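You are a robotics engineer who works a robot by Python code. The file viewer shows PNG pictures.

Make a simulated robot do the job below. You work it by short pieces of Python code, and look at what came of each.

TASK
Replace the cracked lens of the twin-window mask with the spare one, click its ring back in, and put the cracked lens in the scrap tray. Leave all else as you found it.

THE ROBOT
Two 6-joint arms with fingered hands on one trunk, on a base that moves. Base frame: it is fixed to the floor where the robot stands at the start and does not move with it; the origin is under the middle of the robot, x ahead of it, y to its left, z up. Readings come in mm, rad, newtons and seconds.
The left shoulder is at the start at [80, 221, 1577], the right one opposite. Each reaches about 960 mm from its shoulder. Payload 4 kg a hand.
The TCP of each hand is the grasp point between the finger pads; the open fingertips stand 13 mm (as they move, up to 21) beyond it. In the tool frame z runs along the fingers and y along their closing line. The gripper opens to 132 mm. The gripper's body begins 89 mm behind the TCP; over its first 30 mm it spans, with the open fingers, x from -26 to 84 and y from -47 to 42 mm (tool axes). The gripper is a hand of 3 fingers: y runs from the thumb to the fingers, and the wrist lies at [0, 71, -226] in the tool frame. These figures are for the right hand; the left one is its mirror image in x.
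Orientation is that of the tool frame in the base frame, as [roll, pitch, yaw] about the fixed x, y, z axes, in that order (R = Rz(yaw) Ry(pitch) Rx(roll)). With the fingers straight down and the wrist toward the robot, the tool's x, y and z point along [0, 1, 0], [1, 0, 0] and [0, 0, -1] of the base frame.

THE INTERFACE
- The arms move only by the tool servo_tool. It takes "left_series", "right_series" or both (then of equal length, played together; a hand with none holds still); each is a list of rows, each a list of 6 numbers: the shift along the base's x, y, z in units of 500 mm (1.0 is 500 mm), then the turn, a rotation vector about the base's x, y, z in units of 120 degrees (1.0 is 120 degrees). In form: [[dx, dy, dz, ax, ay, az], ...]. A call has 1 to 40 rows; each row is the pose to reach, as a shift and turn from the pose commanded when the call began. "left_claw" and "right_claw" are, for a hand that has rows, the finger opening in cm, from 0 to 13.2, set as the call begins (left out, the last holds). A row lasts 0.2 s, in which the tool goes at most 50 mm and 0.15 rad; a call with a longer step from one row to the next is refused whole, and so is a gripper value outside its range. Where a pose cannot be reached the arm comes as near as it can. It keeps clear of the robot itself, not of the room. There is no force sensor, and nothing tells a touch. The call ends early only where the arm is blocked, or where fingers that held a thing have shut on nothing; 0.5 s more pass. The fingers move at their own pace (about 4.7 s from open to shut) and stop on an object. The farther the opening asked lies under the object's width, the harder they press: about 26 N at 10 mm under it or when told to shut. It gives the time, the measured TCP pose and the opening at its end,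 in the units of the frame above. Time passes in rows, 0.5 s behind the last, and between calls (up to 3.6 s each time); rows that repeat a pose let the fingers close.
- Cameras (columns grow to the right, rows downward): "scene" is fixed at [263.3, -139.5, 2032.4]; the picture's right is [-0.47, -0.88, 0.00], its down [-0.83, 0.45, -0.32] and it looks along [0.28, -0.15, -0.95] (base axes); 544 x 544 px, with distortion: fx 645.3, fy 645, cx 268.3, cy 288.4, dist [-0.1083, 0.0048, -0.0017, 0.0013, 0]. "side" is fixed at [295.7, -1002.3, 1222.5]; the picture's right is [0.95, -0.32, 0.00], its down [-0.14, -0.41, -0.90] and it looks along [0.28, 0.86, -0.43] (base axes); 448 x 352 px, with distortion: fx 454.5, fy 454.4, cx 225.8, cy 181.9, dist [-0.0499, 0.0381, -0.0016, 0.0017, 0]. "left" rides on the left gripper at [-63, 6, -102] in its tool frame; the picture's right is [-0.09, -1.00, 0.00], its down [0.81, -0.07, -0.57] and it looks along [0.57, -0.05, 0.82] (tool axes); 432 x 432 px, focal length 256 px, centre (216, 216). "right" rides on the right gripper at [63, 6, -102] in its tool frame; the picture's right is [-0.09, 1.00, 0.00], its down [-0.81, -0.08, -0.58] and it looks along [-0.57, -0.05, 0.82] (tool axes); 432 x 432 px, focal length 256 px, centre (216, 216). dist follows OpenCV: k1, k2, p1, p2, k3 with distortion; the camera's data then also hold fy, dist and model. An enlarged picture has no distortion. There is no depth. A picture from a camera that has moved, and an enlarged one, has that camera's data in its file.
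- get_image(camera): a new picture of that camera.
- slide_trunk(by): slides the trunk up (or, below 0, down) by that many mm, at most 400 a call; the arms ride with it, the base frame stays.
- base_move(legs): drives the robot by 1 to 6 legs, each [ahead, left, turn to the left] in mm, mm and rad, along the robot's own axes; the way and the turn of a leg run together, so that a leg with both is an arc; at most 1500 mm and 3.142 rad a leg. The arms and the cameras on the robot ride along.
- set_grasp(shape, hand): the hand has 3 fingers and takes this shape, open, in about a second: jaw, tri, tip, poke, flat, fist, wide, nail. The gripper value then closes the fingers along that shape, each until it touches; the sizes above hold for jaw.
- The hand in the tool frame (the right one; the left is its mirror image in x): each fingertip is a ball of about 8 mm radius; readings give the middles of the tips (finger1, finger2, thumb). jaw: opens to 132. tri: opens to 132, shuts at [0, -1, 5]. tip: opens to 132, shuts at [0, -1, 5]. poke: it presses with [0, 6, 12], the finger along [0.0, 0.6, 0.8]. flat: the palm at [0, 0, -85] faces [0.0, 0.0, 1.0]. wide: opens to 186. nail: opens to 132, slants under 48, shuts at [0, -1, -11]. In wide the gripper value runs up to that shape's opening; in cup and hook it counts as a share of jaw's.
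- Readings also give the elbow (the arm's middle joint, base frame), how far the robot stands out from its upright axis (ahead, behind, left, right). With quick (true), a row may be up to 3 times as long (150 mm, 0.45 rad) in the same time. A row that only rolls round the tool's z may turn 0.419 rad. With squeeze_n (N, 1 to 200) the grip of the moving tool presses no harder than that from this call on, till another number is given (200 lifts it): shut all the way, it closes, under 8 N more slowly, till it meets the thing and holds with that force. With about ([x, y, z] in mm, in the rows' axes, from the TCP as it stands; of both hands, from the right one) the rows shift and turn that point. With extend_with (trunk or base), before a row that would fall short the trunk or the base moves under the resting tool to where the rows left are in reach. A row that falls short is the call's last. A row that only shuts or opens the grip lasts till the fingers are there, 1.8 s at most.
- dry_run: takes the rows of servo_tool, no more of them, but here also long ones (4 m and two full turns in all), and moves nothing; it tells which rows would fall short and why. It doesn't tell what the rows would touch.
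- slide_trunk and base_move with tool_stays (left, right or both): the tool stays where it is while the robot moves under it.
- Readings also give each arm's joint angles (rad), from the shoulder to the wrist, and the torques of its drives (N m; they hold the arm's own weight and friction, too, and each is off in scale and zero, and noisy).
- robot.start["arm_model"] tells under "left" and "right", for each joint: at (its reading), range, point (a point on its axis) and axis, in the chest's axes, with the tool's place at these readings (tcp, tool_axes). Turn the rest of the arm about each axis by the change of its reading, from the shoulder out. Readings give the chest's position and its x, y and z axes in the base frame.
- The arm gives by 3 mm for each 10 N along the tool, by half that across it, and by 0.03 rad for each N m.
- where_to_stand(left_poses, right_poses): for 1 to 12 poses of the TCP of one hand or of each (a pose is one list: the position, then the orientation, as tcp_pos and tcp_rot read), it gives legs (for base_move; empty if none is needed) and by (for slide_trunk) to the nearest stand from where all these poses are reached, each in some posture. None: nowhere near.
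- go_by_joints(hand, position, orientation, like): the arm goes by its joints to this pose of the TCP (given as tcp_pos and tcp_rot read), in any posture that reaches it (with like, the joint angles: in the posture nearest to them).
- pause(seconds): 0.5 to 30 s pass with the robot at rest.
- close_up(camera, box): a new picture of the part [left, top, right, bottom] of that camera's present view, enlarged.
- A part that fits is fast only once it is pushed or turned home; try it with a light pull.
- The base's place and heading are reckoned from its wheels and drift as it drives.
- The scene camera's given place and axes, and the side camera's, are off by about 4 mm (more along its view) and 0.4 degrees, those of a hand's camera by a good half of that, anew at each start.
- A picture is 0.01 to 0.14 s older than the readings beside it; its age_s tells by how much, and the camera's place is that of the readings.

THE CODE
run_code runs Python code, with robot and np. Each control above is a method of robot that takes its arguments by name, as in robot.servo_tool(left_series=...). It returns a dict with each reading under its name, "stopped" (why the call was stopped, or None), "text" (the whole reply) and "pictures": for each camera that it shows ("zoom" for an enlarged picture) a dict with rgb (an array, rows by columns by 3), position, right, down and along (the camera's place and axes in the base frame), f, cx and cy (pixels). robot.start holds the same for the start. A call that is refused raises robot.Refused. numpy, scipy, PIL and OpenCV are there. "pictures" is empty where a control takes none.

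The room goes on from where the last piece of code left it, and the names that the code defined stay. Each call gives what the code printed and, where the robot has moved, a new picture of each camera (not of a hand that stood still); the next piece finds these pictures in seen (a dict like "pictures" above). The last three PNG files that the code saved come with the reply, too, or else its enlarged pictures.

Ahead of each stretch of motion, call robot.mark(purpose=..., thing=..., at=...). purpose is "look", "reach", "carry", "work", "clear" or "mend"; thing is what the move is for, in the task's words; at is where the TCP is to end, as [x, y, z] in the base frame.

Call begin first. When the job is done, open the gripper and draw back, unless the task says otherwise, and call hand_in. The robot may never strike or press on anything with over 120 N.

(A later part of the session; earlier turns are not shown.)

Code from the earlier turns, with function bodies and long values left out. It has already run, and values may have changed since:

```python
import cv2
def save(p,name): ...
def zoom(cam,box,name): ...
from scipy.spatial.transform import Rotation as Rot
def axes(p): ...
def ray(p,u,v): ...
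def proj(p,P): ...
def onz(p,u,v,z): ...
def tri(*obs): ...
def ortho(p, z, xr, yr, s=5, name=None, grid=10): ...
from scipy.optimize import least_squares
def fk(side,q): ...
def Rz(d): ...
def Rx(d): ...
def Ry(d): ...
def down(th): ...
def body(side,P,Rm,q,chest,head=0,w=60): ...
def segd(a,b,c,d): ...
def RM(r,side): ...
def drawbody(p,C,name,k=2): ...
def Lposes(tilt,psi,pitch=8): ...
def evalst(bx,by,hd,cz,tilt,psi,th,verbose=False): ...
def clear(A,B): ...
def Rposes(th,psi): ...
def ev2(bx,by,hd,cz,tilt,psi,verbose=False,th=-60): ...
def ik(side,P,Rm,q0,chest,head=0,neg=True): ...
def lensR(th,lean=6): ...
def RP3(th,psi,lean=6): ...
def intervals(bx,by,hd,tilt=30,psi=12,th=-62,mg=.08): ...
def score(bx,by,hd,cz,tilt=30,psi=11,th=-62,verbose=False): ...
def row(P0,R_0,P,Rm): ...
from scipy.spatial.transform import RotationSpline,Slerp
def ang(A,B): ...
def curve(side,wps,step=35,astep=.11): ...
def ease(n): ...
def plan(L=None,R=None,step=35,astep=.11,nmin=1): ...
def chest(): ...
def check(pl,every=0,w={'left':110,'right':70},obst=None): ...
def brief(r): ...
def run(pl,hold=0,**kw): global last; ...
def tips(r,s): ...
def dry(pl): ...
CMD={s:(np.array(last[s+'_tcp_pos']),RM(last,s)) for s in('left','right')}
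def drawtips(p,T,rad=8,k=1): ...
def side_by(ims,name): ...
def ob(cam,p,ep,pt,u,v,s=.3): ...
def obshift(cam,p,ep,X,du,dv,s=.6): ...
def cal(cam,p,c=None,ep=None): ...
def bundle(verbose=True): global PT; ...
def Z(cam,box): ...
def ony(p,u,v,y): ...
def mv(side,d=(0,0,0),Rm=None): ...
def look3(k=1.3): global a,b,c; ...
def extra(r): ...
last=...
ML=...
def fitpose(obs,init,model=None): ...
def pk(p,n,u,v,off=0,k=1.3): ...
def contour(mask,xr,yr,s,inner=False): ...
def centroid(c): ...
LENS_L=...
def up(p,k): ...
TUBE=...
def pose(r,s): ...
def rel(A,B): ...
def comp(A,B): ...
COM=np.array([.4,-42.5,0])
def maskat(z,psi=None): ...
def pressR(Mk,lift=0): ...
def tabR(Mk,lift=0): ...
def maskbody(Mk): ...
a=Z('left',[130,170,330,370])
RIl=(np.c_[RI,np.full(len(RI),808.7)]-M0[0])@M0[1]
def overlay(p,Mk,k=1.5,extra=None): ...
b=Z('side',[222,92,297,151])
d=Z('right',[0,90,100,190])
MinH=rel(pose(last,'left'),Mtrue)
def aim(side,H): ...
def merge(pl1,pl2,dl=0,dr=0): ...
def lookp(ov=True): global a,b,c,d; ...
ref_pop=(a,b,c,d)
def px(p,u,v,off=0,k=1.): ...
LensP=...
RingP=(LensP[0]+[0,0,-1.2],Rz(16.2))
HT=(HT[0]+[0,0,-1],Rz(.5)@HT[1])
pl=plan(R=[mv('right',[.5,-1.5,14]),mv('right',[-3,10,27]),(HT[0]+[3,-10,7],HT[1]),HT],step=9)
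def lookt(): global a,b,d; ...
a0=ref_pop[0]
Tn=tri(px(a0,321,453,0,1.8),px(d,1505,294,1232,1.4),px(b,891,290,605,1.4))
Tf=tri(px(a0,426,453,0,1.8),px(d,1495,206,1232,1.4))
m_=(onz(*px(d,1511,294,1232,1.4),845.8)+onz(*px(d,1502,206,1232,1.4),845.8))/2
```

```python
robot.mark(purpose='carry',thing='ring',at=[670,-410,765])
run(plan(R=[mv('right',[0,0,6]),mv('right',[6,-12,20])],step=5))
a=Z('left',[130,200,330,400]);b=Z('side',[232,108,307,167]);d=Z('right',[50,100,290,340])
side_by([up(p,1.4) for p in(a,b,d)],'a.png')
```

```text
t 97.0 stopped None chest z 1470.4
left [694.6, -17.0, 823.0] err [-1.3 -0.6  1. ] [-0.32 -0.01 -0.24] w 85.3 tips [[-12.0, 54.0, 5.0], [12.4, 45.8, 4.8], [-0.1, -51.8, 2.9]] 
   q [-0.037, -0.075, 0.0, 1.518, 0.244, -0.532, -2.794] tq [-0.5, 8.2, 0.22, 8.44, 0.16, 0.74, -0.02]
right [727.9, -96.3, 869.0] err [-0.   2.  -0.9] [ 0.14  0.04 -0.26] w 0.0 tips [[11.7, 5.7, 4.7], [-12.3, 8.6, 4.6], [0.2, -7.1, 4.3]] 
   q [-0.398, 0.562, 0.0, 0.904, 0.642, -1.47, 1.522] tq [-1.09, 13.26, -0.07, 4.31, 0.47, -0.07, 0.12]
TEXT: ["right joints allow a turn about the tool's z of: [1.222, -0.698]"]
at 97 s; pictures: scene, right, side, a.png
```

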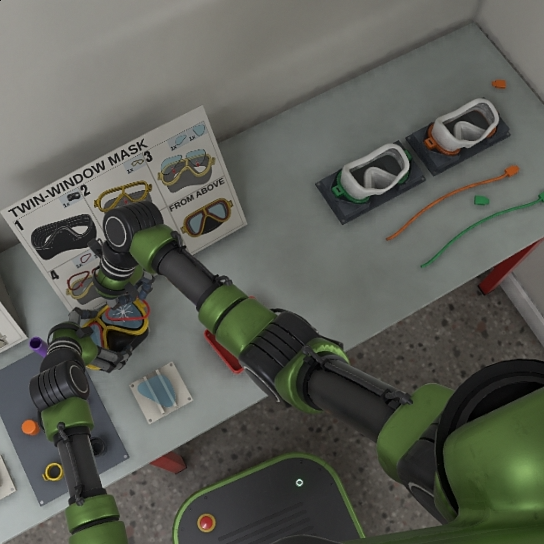

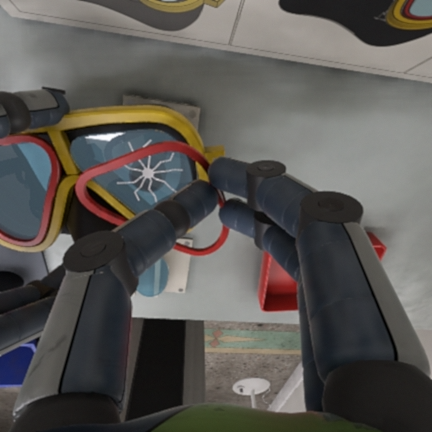

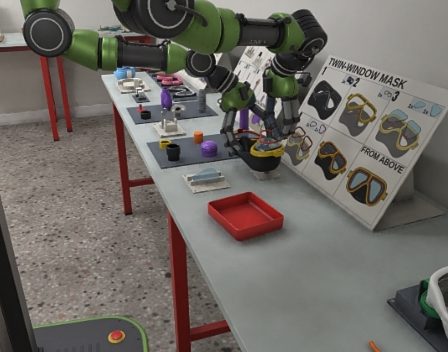

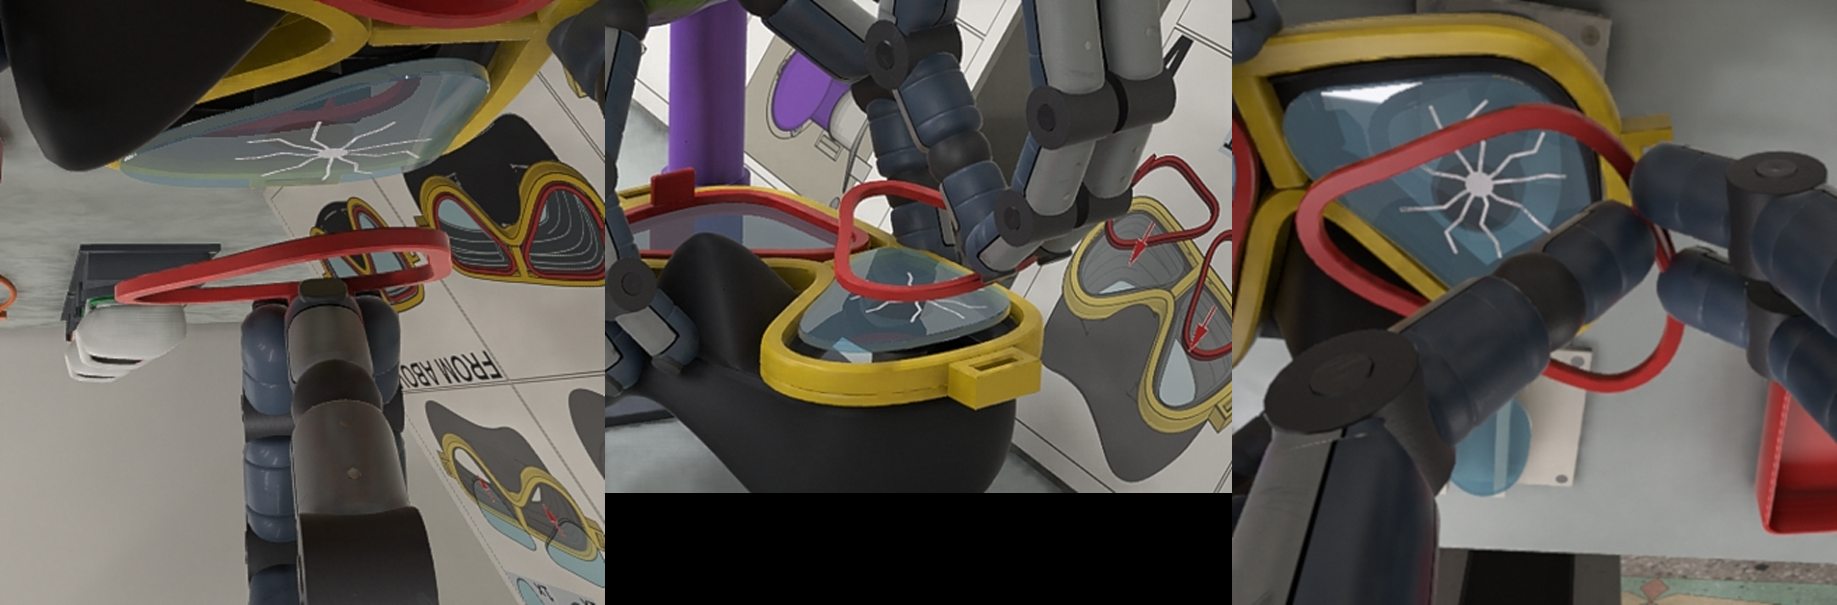

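```python
from scipy.spatial import cKDTree
from scipy.ndimage import map_coordinates
def resample(c,n):
    c=np.r_[c,c[:1]];s=np.r_[0,np.cumsum(np.linalg.norm(np.diff(c,axis=0),axis=1))];t=np.linspace(0,s[-1],n,endpoint=False)
    return np.stack([np.interp(t,s,c[:,i]) for i in range(c.shape[1])],1)
LO=resample(LENS_L,160);LO=LO-centroid(LO)
def normals(c):
    t=np.roll(c,-2,0)-np.roll(c,2,0);n=np.c_[t[:,1],-t[:,0]];n/=np.linalg.norm(n,axis=1)[:,None]
    return n*np.sign(((c-c.mean(0))*n).sum())
tr=cKDTree(RIl[:,:2])
def f(x): return tr.query((LO-normals(LO)*x[3])@Rz(x[2])[:2,:2].T+x[:2])[0]
s=least_squares(f,[.4,-42.5,-1.5,2.1],diff_step=1e-2);print(s.x,s.fun.mean())
LENSYAW_RACK=-s.x[2]
LOm=LO@Rz(s.x[2])[:2,:2].T;NO=normals(LOm)   # lens outline about its centroid, mask axes
def redness(p):
    im=cv2.GaussianBlur(np.asarray(p['rgb']).astype(np.float32),(0,0),.8);return (im[...,0]-im[...,1])/(im[...,0]+im[...,1]+20)
def fitring(pics,init,search=(9,6,4,3,2),verbose=True):
    P,Rm=init;C=np.c_[LOm,np.zeros(len(LOm))];N3=np.c_[NO,np.zeros(len(NO))];reds=[redness(p) for p in pics]
    for sr in search:
        obs=[]
        for p,rd in zip(pics,reds):
            X=P+C@Rm.T;uv=proj(p,X);t=np.roll(uv,-1,0)-np.roll(uv,1,0);n=np.c_[t[:,1],-t[:,0]];n/=np.linalg.norm(n,axis=1)[:,None]
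            sc=p['f']/np.linalg.norm(X-p['position'],axis=1)
            w=abs(((proj(p,X+N3@Rm.T*4.1)-uv)*n).sum(1))+abs(((proj(p,X+Rm[:,2]*2.8)-uv)*n).sum(1));o=[]
            for i in range(len(C)):
                L=sr*sc[i]+w[i];ss=np.arange(-L,L,.5);q=uv[i]+ss[:,None]*n[i]
                v=map_coordinates(rd,[q[:,1],q[:,0]],order=1,cval=1)>.2
                e=np.diff(v.astype(int));ups=ss[1:][e==1];dns=ss[:-1][e==-1];best=None
                for u in ups:
                    dd=dns[dns>=u]
                    if len(dd) and .72<(dd[0]-u)/w[i]<1.3:
                        m=(dd[0]+u)/2
                        if best is None or abs(m)<abs(best):best=m
                if best is not None:o.append((i,best))
            if o:
                ii=np.array([k[0] for k in o]);obs.append((p,ii,uv[ii]+n[ii]*np.array([k[1] for k in o])[:,None],n[ii],sc[ii]))
        def f(x):
            R2=cv2.Rodrigues(x[3:]/50)[0]@Rm
            return np.concatenate([((proj(p,P+x[:3]+C[ii]@R2.T)-tg)*n).sum(1)/sc for p,ii,tg,n,sc in obs]+[x*.02])
        s=least_squares(f,np.zeros(6),loss='cauchy',f_scale=sr/5);P=P+s.x[:3];Rm=cv2.Rodrigues(s.x[3:]/50)[0]@Rm
    if verbose:print('ring',P.round(2),Rot.from_matrix(Rm).as_euler('xyz',degrees=True).round(2),'n',[len(o[1]) for o in obs],'med',np.median(abs(s.fun)).round(2))
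    return P,Rm
def drawline(p,Pz,k=1.4,off=0,dz=0,im=None,col=(0,255,0)):
    im=up(p,k) if im is None else im
    for u,v in (proj(p,Pz[0]+np.c_[LOm+NO*off,np.full(len(LOm),dz)][::2]@Pz[1].T)+.5)*k-.5:
        if abs(u)<5000 and abs(v)<5000:cv2.circle(im,(int(round(u)),int(round(v))),1,col,-1)
    return im
Ri=Rz(34)@Rx(5);Pi=np.array([728.3,-96.5,854])+Ri@np.array([0,27.5,0])
RG=fitring([a,b,d],(Pi,Ri))
side_by([drawline(p,RG) for p in(a,b,d)],'a.png')
RinH=rel(pose(last,'right'),RG);print(RinH[0])
```

```text
[  0.245 -42.275  -1.577   2.172] 0.08708071801806129
ring [713.61 -75.64 855.72] [ 2.09 -0.14 31.89] n [104, 81, 107] med 0.33
[ -7.86  -24.595  11.864]
at 97 s; pictures: a.png
```

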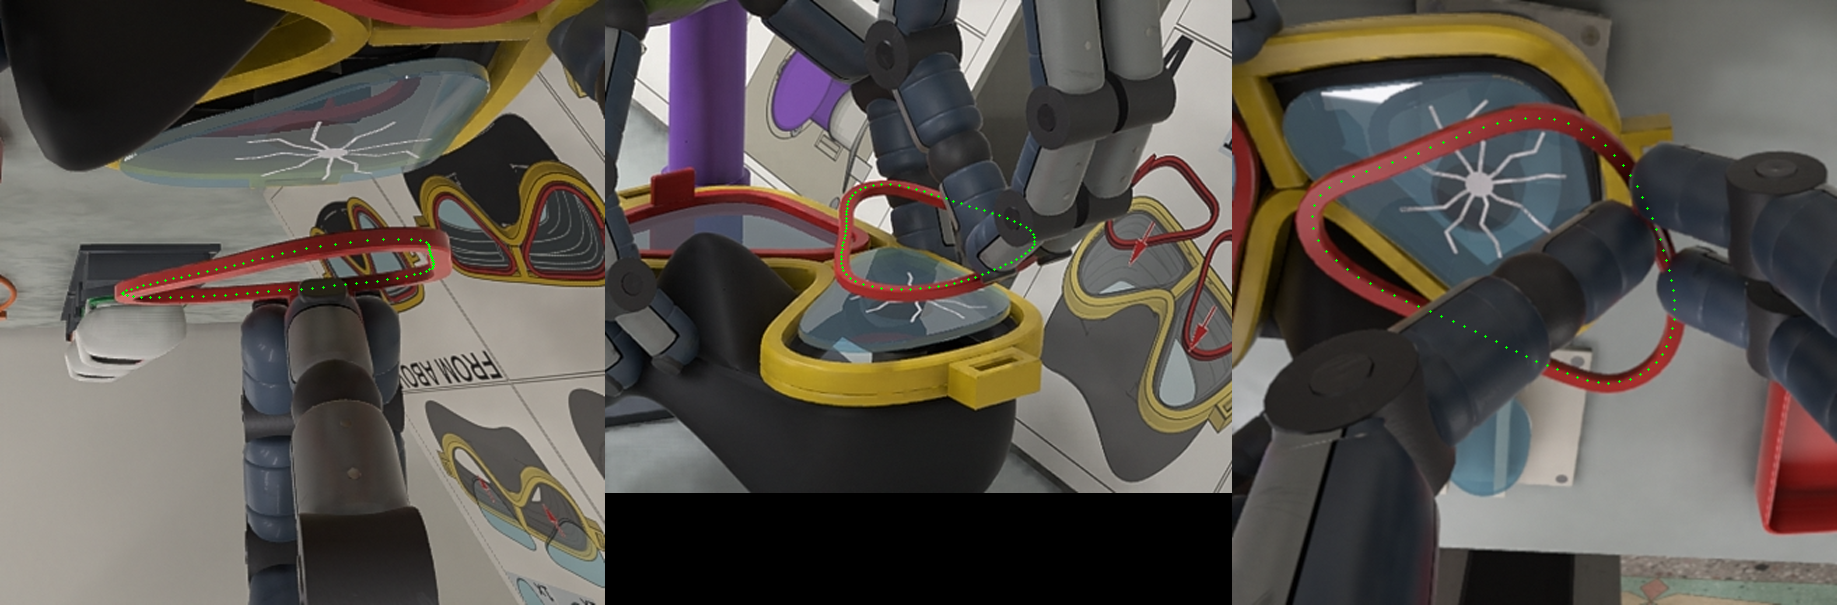

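```python
TABLE=749.4
Hring=comp((np.array([708,-292,TABLE+1.5+1.0]),Rz(20)),rel(RG,pose(last,'right')))
Hring=aim('right',Hring)
Mk=comp(pose(last,'left'),MinH)
# the left window's ring gives the mask's present pose
def fitleft(pics,Mk):
    global LOm,NO
    s0=(LOm,NO);LOm=LOm*[1,-1];NO=NO*[1,-1];cl=np.array([.25,42.3,1.0])
    try: Pz=fitring(pics,(Mk[0]+Mk[1]@cl,Mk[1]),search=(4,3,2,2))
    finally: LOm,NO=s0
    return Pz[0]-Pz[1]@cl,Pz[1]
Lfull=Z('left',[70,20,400,350]);sb=Z('side',[222,112,297,171]);scn=Z('scene',[65,285,156,376])
Mf=fitleft([Lfull,sb,scn],Mk);print(Mk[0],Rot.from_matrix(Mk[1]).as_euler('xyz',degrees=True),Mf[0])
HL=(CMD['left'][0]+[0,0,-9],CMD['left'][1])
pl=merge(plan(L=[HL],step=2),plan(R=[([742,-185,868],CMD['right'][1]),(Hring[0]+[2,8,35],Hring[1]),(Hring[0]+[0,0,8],Hring[1]),Hring],step=26),3,0)
check(pl,w={'left':88,'right':10},obst=TUBE)
print([clear(maskbody(Mk),[('ring',comp(r_,RinH)[0],comp(r_,RinH)[0],35)])[0] for r_ in pl['right']],[round(comp(r_,RinH)[0][2]) for r_ in pl['right']])
```

```text
ring [690.7   21.49 827.45] [-0.44 -0.04 14.77] n [143, 52, 49] med 0.22
[703.174 -19.552 827.137] [-0.307  0.08  15.763] [701.247 -19.484 826.768]
left rows 17 joint margin (0.22, 7, 0.01) max dq 0.03 end q [-0.04 -0.06  0.    1.46  0.23 -0.5  -2.78]
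 obstacles (14.7, 'cam', 'tube')
right rows 17 joint margin (0.43, 6, 0.03) max dq 0.08 end q [-0.01  0.54  0.    0.63  0.62 -1.32  1.2 ]
 obstacles (146.8, 'thb', 'tube')
arm gap ((60.4, 'palm', 'thb'), 0)
every row is in reach
left fingertips at the last pose, as now bent (base frame): [[641.0, -20.0, 798.0], [652.0, -39.0, 811.0], [746.0, -8.0, 816.0]]
right fingertips at the last pose, as now bent (base frame): [[730.0, -322.0, 762.0], [706.0, -326.0, 762.0], [717.0, -310.0, 762.0]]
[-33.8, -28.1, -17.7, -5.1, 7.3, 22.5, 39.4, 58.3, 78.6, 99.0, 117.9, 133.3, 143.5, 151.8, 156.5, 158.3, 159.2] [857, 857, 856, 856, 855, 855, 852, 845, 836, 824, 811, 798, 785, 771, 761, 755, 753]
at 100 s; pictures: scene, side, 183_zoom.png, 184_zoom.png, 185_zoom.png
```

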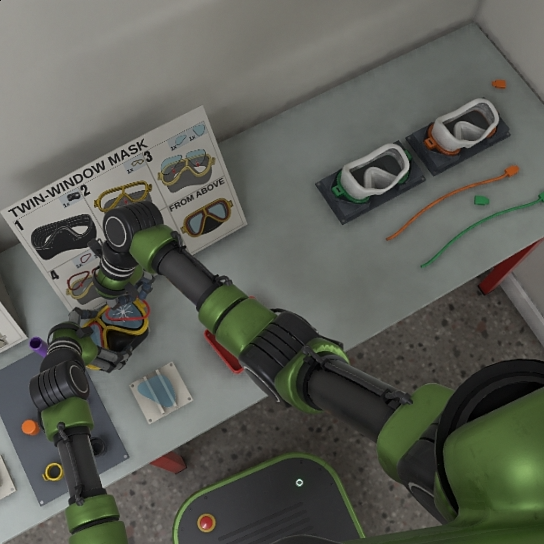

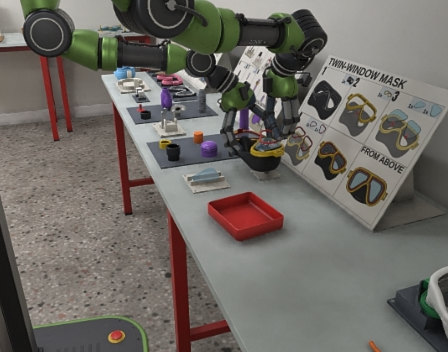

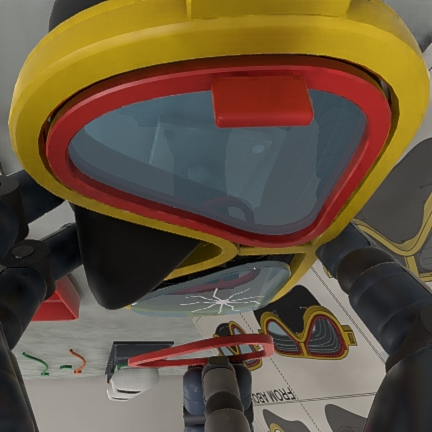

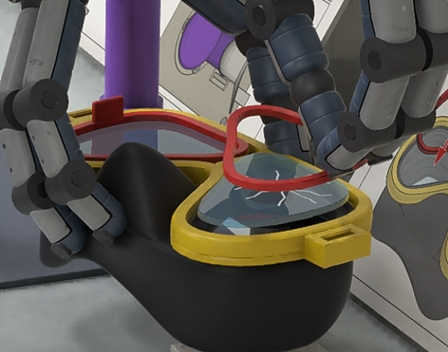

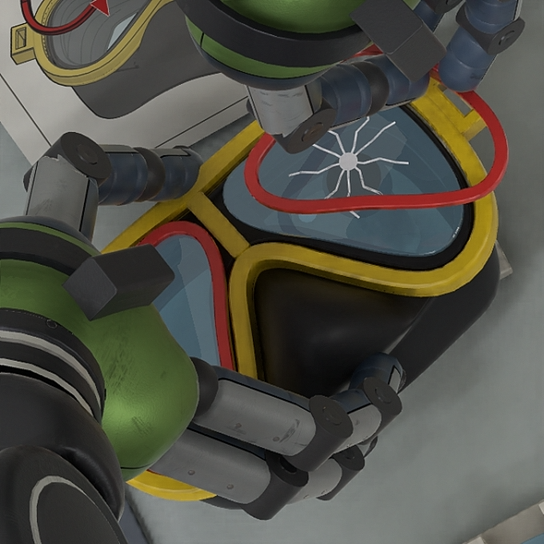

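```python
HL=(CMD['left'][0]+[0,0,-12],CMD['left'][1])
pl=merge(plan(L=[HL],step=2),plan(R=[([742,-185,868],CMD['right'][1]),(Hring[0]+[2,8,35],Hring[1]),(Hring[0]+[0,0,5],Hring[1]),Hring],step=26),3,0)
if 'fall short' not in dry(pl): run(pl)
def zat(cam,X,half):
    p=cal(cam,robot.get_image(camera=cam)['pictures'][cam]);u,v=proj(p,X)[0];Hh,Ww=p['rgb'].shape[:2];hv=half*Hh/Ww
    u=np.clip(u,half,Ww-half);v=np.clip(v,hv,Hh-hv)
    return Z(cam,[round(u-half),round(v-hv),round(u+half),round(v+hv)])
RGp=comp(pose(last,'right'),RinH);print(RGp[0])
b=zat('side',RGp[0],38);d=Z('right',[50,100,290,340])
RG2=fitring([b,d],RGp);side_by([drawline(b,RG2,2),drawline(d,RG2,1.6)],'a.png')
```

```text
t 106.3 stopped None chest z 1469.8
left [692.7, -17.9, 811.2] err [-3.2 -1.5  1.2] [-0.08 -0.02 -0.38] w 85.6 tips [[-12.0, 54.0, 5.0], [12.4, 45.8, 4.8], [-0.1, -51.8, 2.9]] 
   q [-0.037, -0.066, 0.0, 1.475, 0.26, -0.497, -2.812] tq [-0.48, 8.44, 0.45, 8.16, 0.28, 0.76, -0.04]
right [718.3, -316.5, 766.5] err [ 0.7  0.1 -0.5] [-0.12 -0.04 -0.37] w 0.0 tips [[12.8, 6.0, 5.5], [-12.3, 8.6, 4.6], [0.2, -7.1, 4.3]] 
   q [-0.01, 0.511, 0.0, 0.679, 0.613, -1.333, 1.222] tq [-1.19, 10.75, 0.12, 3.77, 0.41, -0.02, 0.07]
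TEXT: ["left joints allow a turn about the tool's z of: [0.0, -5.934]", "right joints allow a turn about the tool's z of: [1.396, -0.349]"]
[ 708.872 -293.791  752.257]
ring [ 709.28 -293.44  751.44] [-0.16 -0.1  19.59] n [93, 110] med 0.25
at 107 s; pictures: scene, right, left, side, a.png
```

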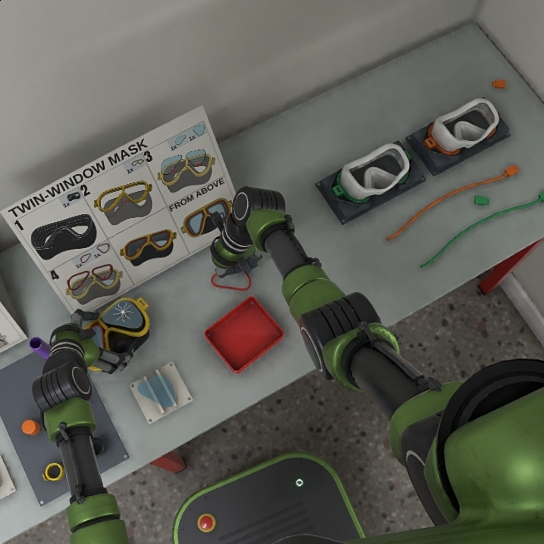

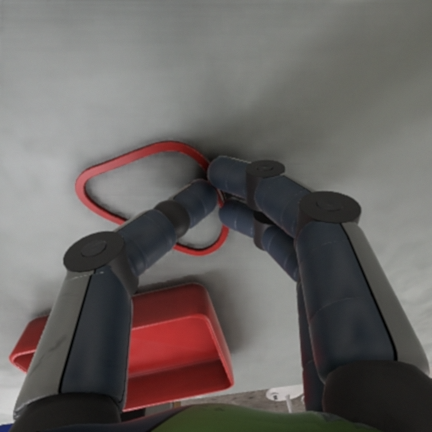

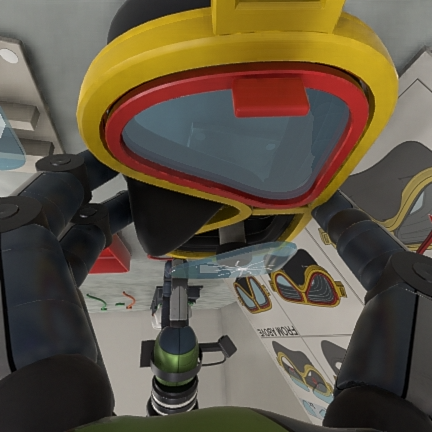

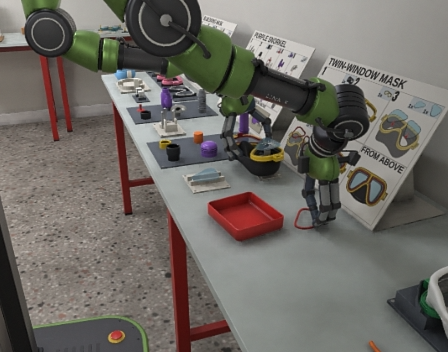

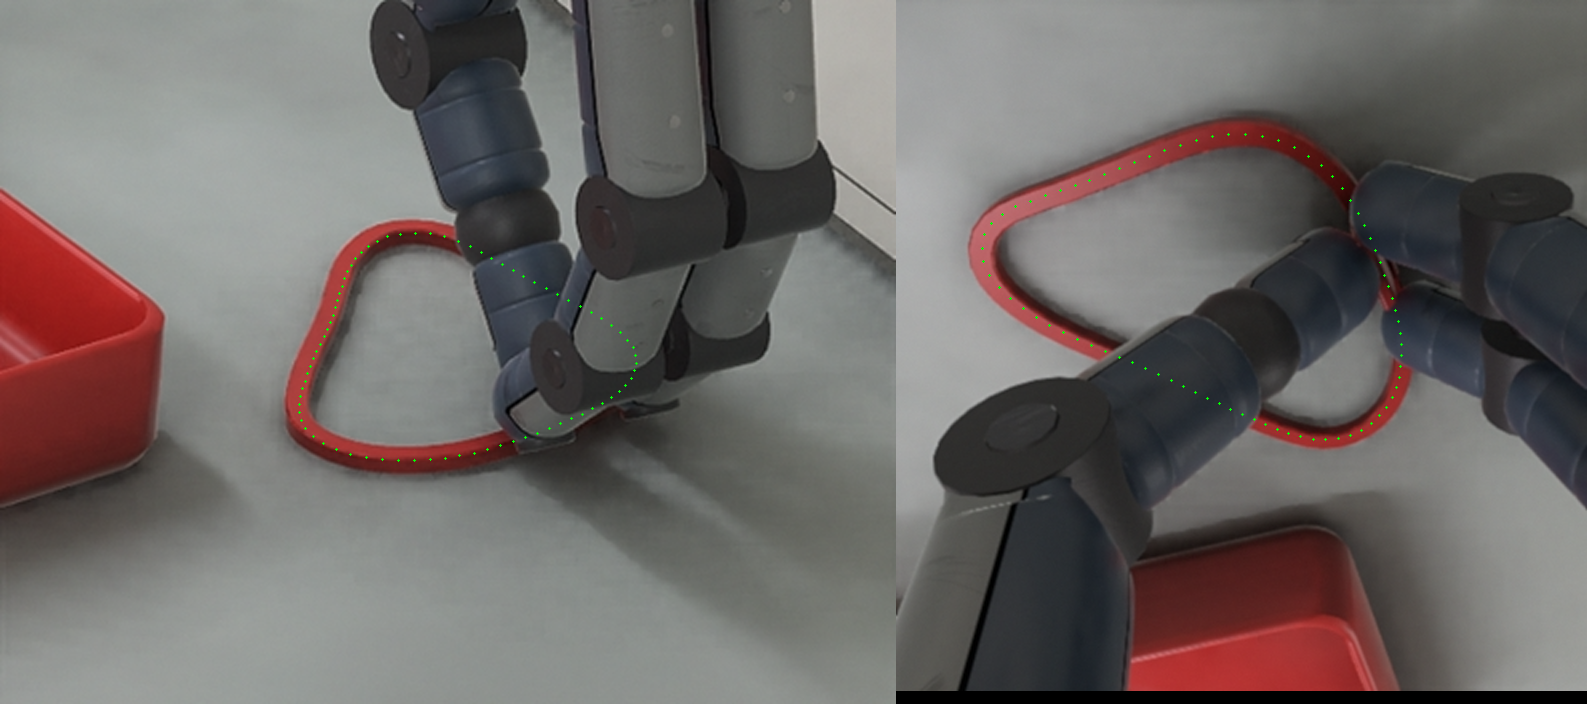

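```python
BOXL=[135,185,325,375];BOXS=[228,122,303,181];BOXC=[80,272,171,363]
old=(Z('left',BOXL),Z('side',BOXS),Z('scene',BOXC));st_old=last
side_by([up(old[0],2.2)],'a.png');side_by([up(old[1],2.2)],'b.png');side_by([up(old[2],2)],'c.png')
```

```text
at 109 s; pictures: a.png, b.png, c.png
```

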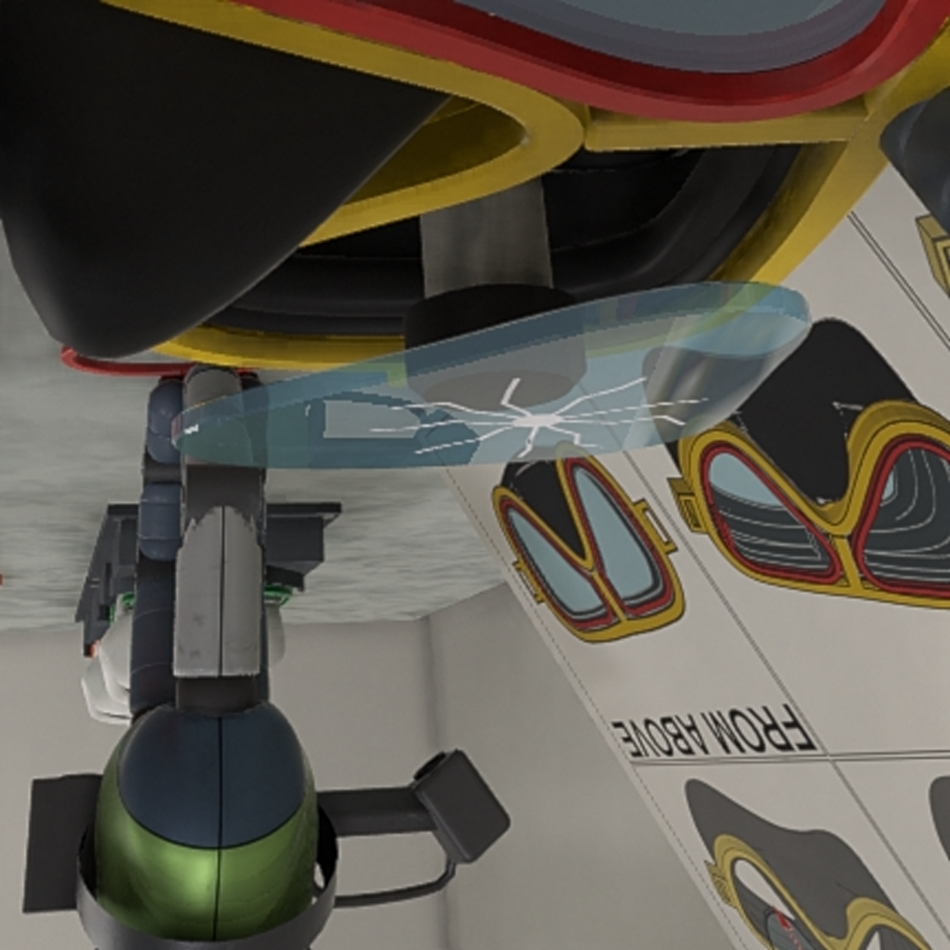

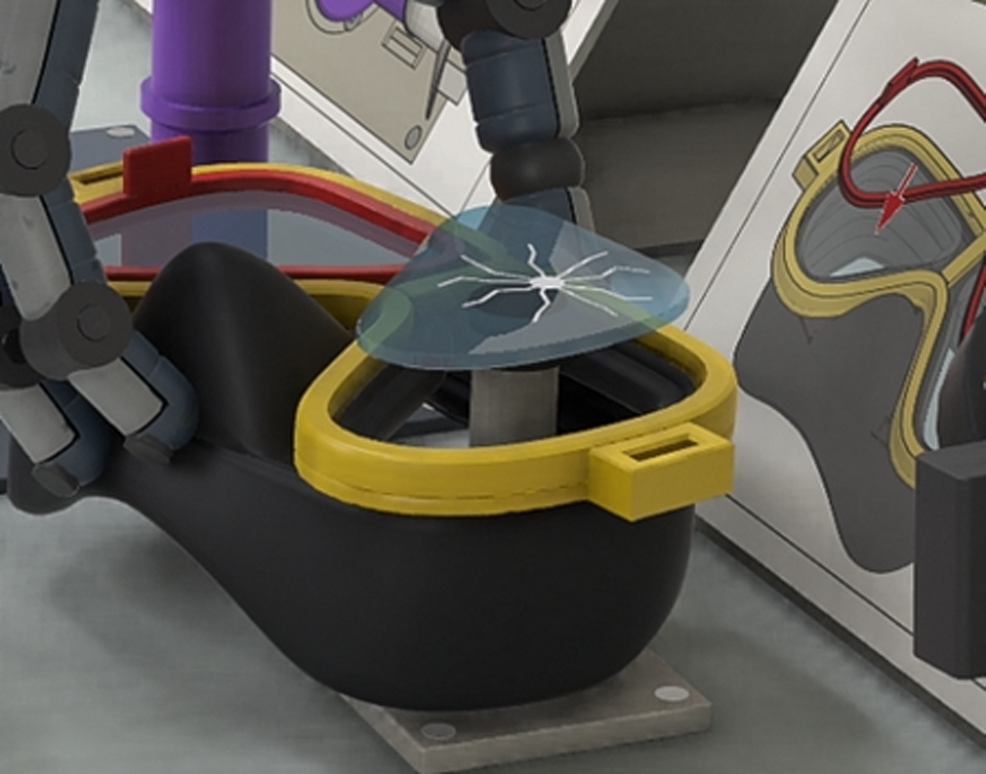

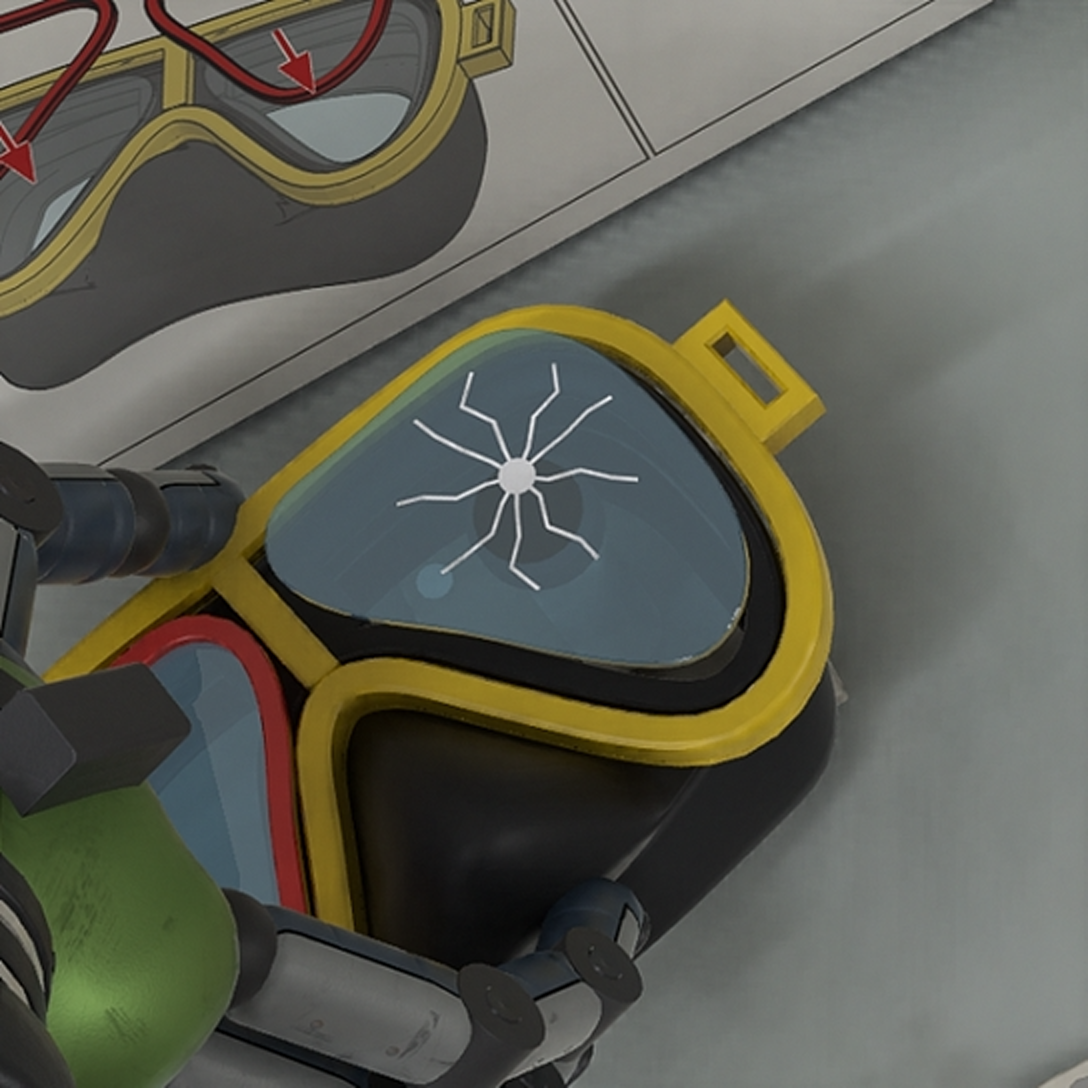

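```python
A_,B_,C_=old
LensM={k:list(np.array(v)-[.25,-42.3,-.5]+[0,0,1.5]) for k,v in ML.items() if k.startswith('c')}
LensOld=fitpose([pk(A_,'crack',541,421,0,2.2),pk(B_,'crack',546,283,0,2.2),pk(C_,'crack',517,476,0,2),pk(C_,'cF',415,420,0,2),pk(C_,'cN',598,558,0,2),pk(C_,'cR',611,397,0,2),pk(C_,'cNR',638,479,0,2),pk(C_,'cF2',472,372,0,2),pk(B_,'cN',463,305,0,2.2),pk(B_,'cF',607,252,0,2.2),pk(B_,'cNR',533,322,0,2.2),pk(B_,'cF2',650,270,0,2.2),pk(A_,'cN',370,430,0,2.2),pk(A_,'cF',713,400,0,2.2)],(np.array([714,-61,831.]),Rz(16)),LensM)
Mk=comp(pose(last,'left'),MinH)
Mnow=fitpose([pk(B_,'lugRn',632,471,0,2.2),pk(B_,'lugRf',733,445,0,2.2),pk(C_,'lugRf',725,299,0,2),pk(C_,'lugRn',821,398,0,2)]+[(p,n,*proj(p,Mk[0]+Mk[1]@np.array(ML[n]))[0]) for p in(B_,C_) for n in('lugLn','lugLf')],Mk)
print(Mk[0],Mk[0]+Mk[1]@COM)
def onplane(p,u,v,P,n):
    o,d=ray(p,u,v);return o+d*((P-o)@n)/(d@n)
print('nose ridge',[((onplane(*px(A_,u,v,0,2.2),Mk[0],Mk[1][:,1])-Mk[0])@Mk[1]).round(1).tolist() for u,v in[(110,357),(200,315),(300,245),(380,170),(440,105)]])
dense=resample(LOm,1000);ND=normals(dense)
def grip(th,off,rt=7.5,rf=7):
    y=np.array([np.cos(np.radians(th)),np.sin(np.radians(th))]);x=np.array([-y[1],y[0]]);out=[]
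    for xo,sg,r_ in((12,1,rf),(-12,1,rf),(0,-1,rt)):
        O=dense+ND*r_;k=np.where((ND@y)*sg>0)[0];i=k[np.argmin(abs(O[k]@x-off-xo))]
        out.append((O[i],O[i]@y,np.degrees(np.arctan2(ND[i]@x,ND[i]@y*sg))))
    return out,x,y
RACKC=np.array([561.25,-53.3]);rails=[(-41.5+53.3),(-69.3+53.3)]
for th in(-56,-60,-64,-68):
    for off in(4,7,10,13):
        g,x,y=grip(th,off);print(th,off,'depth',[round(k[1],1) for k in g],'normals',[round(k[2]) for k in g],'rail gap',[round(min(abs(k[0][1]-r_) for r_ in rails)-2.8,1) for k in g],'thumb in mask',(g[2][0]+[.25,-42.3]).round())
side_by([drawline(A_,LensOld,1.4),drawline(B_,LensOld,1.4),drawline(C_,LensOld,1.2)],'a.png')
```

```text
pose [714.1 -59.5 831.3] [ 3.13  0.09 17.88] res [-1.3 -0.8  0.7 -0.7 -0.4 -0.3 -0.3 -0.3 -0.5 -0.2 -0.1  0.1 -0.3  0.3
 -0.2 -0.1  0.4 -0.5  0.5 -0.7  0.5 -0.1  0.2  0.1 -0.3 -0.7 -2.2 -0.5]
pose [701.5 -20.2 814.8] [ 0.15  0.07 15.75] res [ 0.1  0.2  0.1 -0.2  0.7  0.2 -0.2 -0.4 -0.   0.  -0.1  0.  -0.2  0.1
 -0.3  0.2]
[701.267 -20.49  815.329] [713.095 -61.313 815.392]
nose ridge [[-36.1, 0.0, 20.8], [-28.1, 0.0, 17.2], [-18.8, -0.0, 10.8], [-10.9, 0.0, 3.5], [-4.6, 0.0, -3.3]]
-56 4 depth [np.float64(35.4), np.float64(35.9), np.float64(-29.8)] normals [28, -22, 1] rail gap [np.float64(1.6), np.float64(15.4), np.float64(12.3)] thumb in mask [-13. -15.]
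-56 7 depth [np.float64(33.5), np.float64(36.9), np.float64(-29.8)] normals [36, -17, 0] rail gap [np.float64(-1.7), np.float64(14.6), np.float64(14.0)] thumb in mask [-11. -14.]
-56 10 depth [np.float64(31.1), np.float64(37.7), np.float64(-29.8)] normals [44, -12, -2] rail gap [np.float64(-0.2), np.float64(13.6), np.float64(15.7)] thumb in mask [ -8. -12.]
-56 13 depth [np.float64(28.0), np.float64(38.1), np.float64(-29.9)] normals [48, -6, -2] rail gap [np.float64(3.9), np.float64(12.3), np.float64(17.4)] thumb in mask [ -6. -10.]
-60 4 depth [np.float64(35.6), np.float64(35.5), np.float64(-30.1)] normals [25, -21, -4] rail gap [np.float64(4.0), np.float64(15.9), np.float64(13.5)] thumb in mask [-11. -14.]
-60 7 depth [np.float64(33.9), np.float64(36.6), np.float64(-30.4)] normals [33, -16, -5] rail gap [np.float64(1.1), np.float64(15.3), np.float64(15.2)] thumb in mask [ -9. -13.]
-60 10 depth [np.float64(31.6), np.float64(37.3), np.float64(-30.7)] normals [41, -12, -6] rail gap [np.float64(-2.4), np.float64(14.5), np.float64(16.9)] thumb in mask [ -6. -11.]
-60 13 depth [np.float64(28.4), np.float64(37.8), np.float64(-31.0)] normals [51, -8, -6] rail gap [np.float64(1.1), np.float64(13.4), np.float64(18.7)] thumb in mask [-4. -9.]
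-64 4 depth [np.float64(35.5), np.float64(35.1), np.float64(-30.7)] normals [23, -20, -9] rail gap [np.float64(6.1), np.float64(16.2), np.float64(14.7)] thumb in mask [-10. -13.]
-64 7 depth [np.float64(34.0), np.float64(36.1), np.float64(-31.1)] normals [32, -16, -10] rail gap [np.float64(3.4), np.float64(15.8), np.float64(16.4)] thumb in mask [ -7. -11.]
-64 10 depth [np.float64(31.9), np.float64(36.9), np.float64(-31.6)] normals [40, -11, -10] rail gap [np.float64(0.2), np.float64(15.2), np.float64(18.2)] thumb in mask [ -5. -10.]
-64 13 depth [np.float64(29.1), np.float64(37.4), np.float64(-32.2)] normals [48, -7, -9] rail gap [np.float64(-2.0), np.float64(14.3), np.float64(20.0)] thumb in mask [-2. -8.]
-68 4 depth [np.float64(35.4), np.float64(34.8), np.float64(-31.3)] normals [21, -18, -14] rail gap [np.float64(8.0), np.float64(16.5), np.float64(15.9)] thumb in mask [ -8. -12.]
-68 7 depth [np.float64(34.1), np.float64(35.7), np.float64(-32.1)] normals [28, -16, -14] rail gap [np.float64(5.7), np.float64(16.2), np.float64(17.8)] thumb in mask [ -5. -10.]
-68 10 depth [np.float64(32.1), np.float64(36.5), np.float64(-32.8)] normals [37, -12, -14] rail gap [np.float64(2.7), np.float64(15.8), np.float64(19.6)] thumb in mask [-3. -8.]
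-68 13 depth [np.float64(29.5), np.float64(37.0), np.float64(-33.5)] normals [45, -7, -12] rail gap [np.float64(-0.8), np.float64(15.1), np.float64(21.4)] thumb in mask [-0. -6.]
at 109 s; pictures: a.png
```

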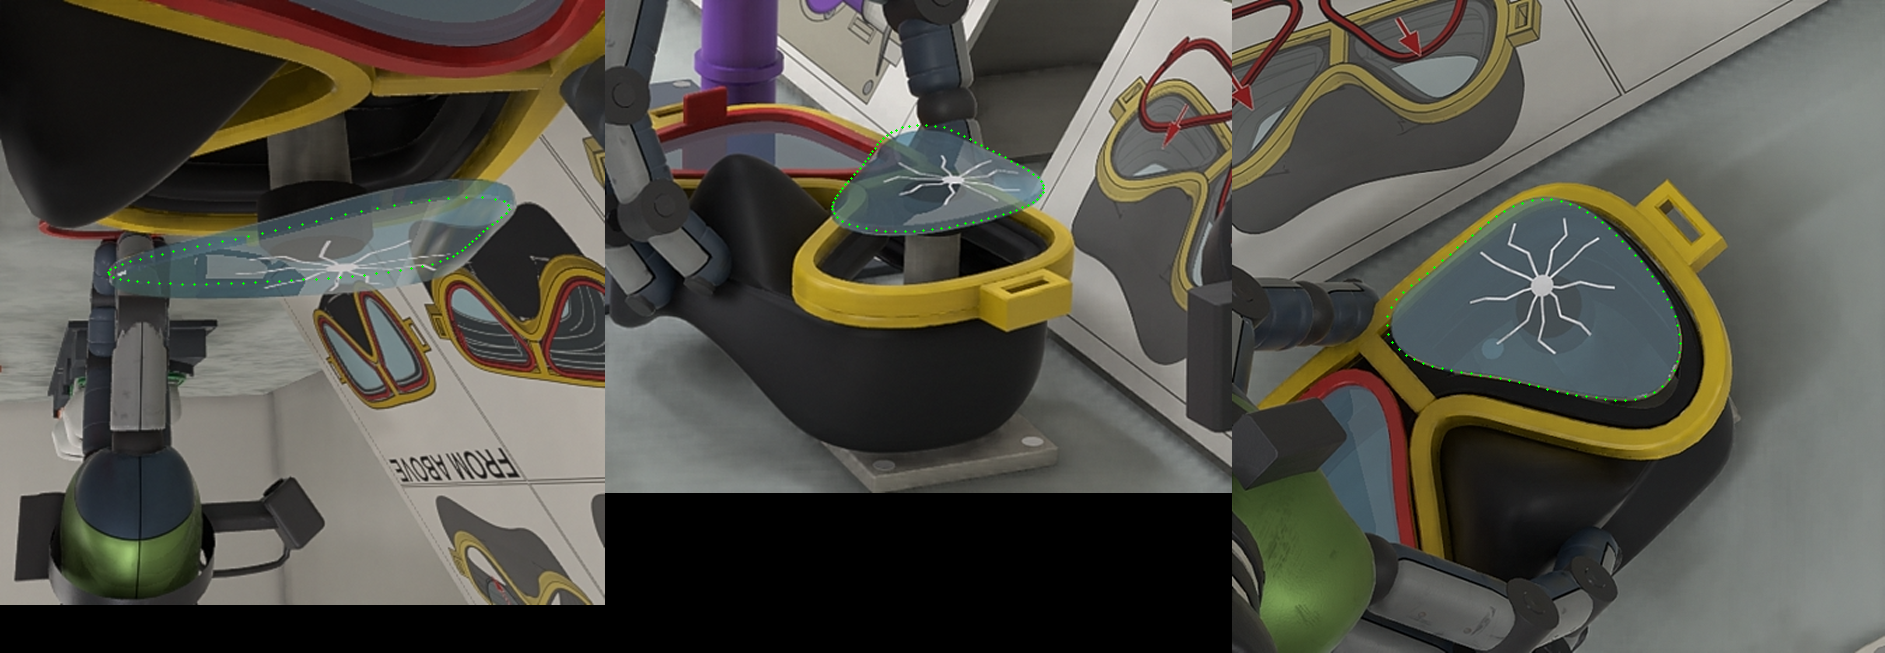

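```python
TH,OFF=-66,2.5
g,gx,gy=grip(TH,OFF)
gmid=gx*OFF+gy*((g[0][1]+g[1][1])/2+g[2][1])/2
def lensgrip(C,yaw,lift=0):
    Rm=Rz(yaw)@down(TH)@Ry(5)@Rx(-.9)
    return np.array(C)+Rz(yaw)@np.r_[gmid,lift-.5]-Rm@np.array([0,-.4,4.5]),Rm
HG=lensgrip([714.4,-59.8,831],17.5)
print(HG[0],(np.array([[12,32.6,5],[-12,32.6,5],[0,-33.4,4]])@HG[1].T+HG[0]))
robot.mark(purpose='clear',thing='ring',at=(CMD['right'][0]+[0,0,30]).round(1).tolist())
run({'right':[mv('right')]},right_claw=2.2)
robot.mark(purpose='reach',thing='cracked lens',at=HG[0].round(1).tolist())
H=aim('right',lensgrip([714.4,-59.8,831],17.5+.4,13))
pl=plan(R=[mv('right',[0,3,35]),([725,-190,858],Slerp([0,1],Rot.from_matrix([CMD['right'][1],H[1]]))(.6).as_matrix()),(H[0]+[3,-20,13],H[1]),H],step=30)
check(pl,w={'left':88,'right':64})
if 'fall short' not in dry(pl): run(pl,right_claw=6.4)
def lookl(Lp=None):
    global a,b,d
    a=Z('left',[125,190,335,400]);b=Z('side',[230,112,305,171]);d=Z('right',[80,50,350,320]);T=tips(last,'right')
    ims=[drawtips(p,T,k=1.4) for p in(a,b,d)]
    if Lp: ims=[drawline(p,Lp,1.4,im=i) for p,i in zip((a,b,d),ims)]
    side_by(ims,'a.png');print(T)
LP=(np.array([714.4,-59.8,831]),Rz(17.5));lookl(LP)
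```

```text
[717.699 -60.348 834.989] [[748.596 -76.64  831.564]
 [730.689 -92.482 829.472]
 [695.907 -35.122 830.482]]
t 110.7 stopped None chest z 1469.8
left [692.7, -17.9, 811.3] err [-3.2 -1.5  1.3] [-0.08 -0.02 -0.38] w 85.6 tips [[-12.0, 54.0, 5.0], [12.4, 45.8, 4.8], [-0.1, -51.8, 2.9]] 
   q [-0.037, -0.066, 0.0, 1.475, 0.26, -0.497, -2.812] tq [-0.51, 8.91, 0.01, 8.06, 0.15, 0.83, -0.06]
right [718.0, -316.5, 766.8] err [ 0.4  0.1 -0.2] [-0.12 -0.04 -0.37] w 23.8 tips [[11.1, 19.2, 6.0], [-11.9, 18.4, 5.3], [-0.5, -21.4, 4.2]] 
   q [-0.01, 0.511, 0.0, 0.681, 0.614, -1.335, 1.222] tq [-1.21, 10.71, -0.31, 3.44, 0.46, -0.02, 0.14]
TEXT: ["right joints allow a turn about the tool's z of: [1.396, -0.349]"]
right rows 17 joint margin (0.35, 8, 0.04) max dq 0.09 end q [-0.44  0.67  0.    0.63  0.66 -1.54  1.05]
arm gap ((20.6, 'palm', 'thb'), 16)
every row is in reach
right fingertips at the last pose, as now bent (base frame): [[739.0, -66.0, 843.0], [721.0, -82.0, 842.0], [704.0, -44.0, 842.0]]
t 115.2 stopped None chest z 1469.8
left [692.9, -17.0, 810.3] err [-3.  -0.6  0.3] [-0.37 -0.02 -0.24] w 84.7 tips [[-12.0, 54.0, 5.0], [12.4, 45.8, 4.8], [-0.1, -51.8, 2.9]] 
   q [-0.037, -0.066, 0.0, 1.475, 0.26, -0.497, -2.812] tq [-0.73, 8.34, 0.29, 8.24, 0.3, 0.73, -0.04]
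right [716.8, -60.5, 847.9] err [-0.5 -0.  -0.3] [-0.14 -0.26 -0.16] w 64.2 tips [[12.0, 39.6, 6.6], [-12.0, 40.1, 4.9], [0.0, -41.4, 3.8]] 
   q [-0.443, 0.654, 0.0, 0.668, 0.654, -1.538, 1.066] tq [-1.62, 13.49, 0.35, 3.64, 0.58, -0.05, 0.08]
TEXT: ["right joints allow a turn about the tool's z of: [1.745, -0.349]"]
[[752.561 -81.826 843.206]
 [734.928 -98.198 842.776]
 [689.589 -29.412 843.267]]
at 116 s; pictures: scene, right, side, a.png
```

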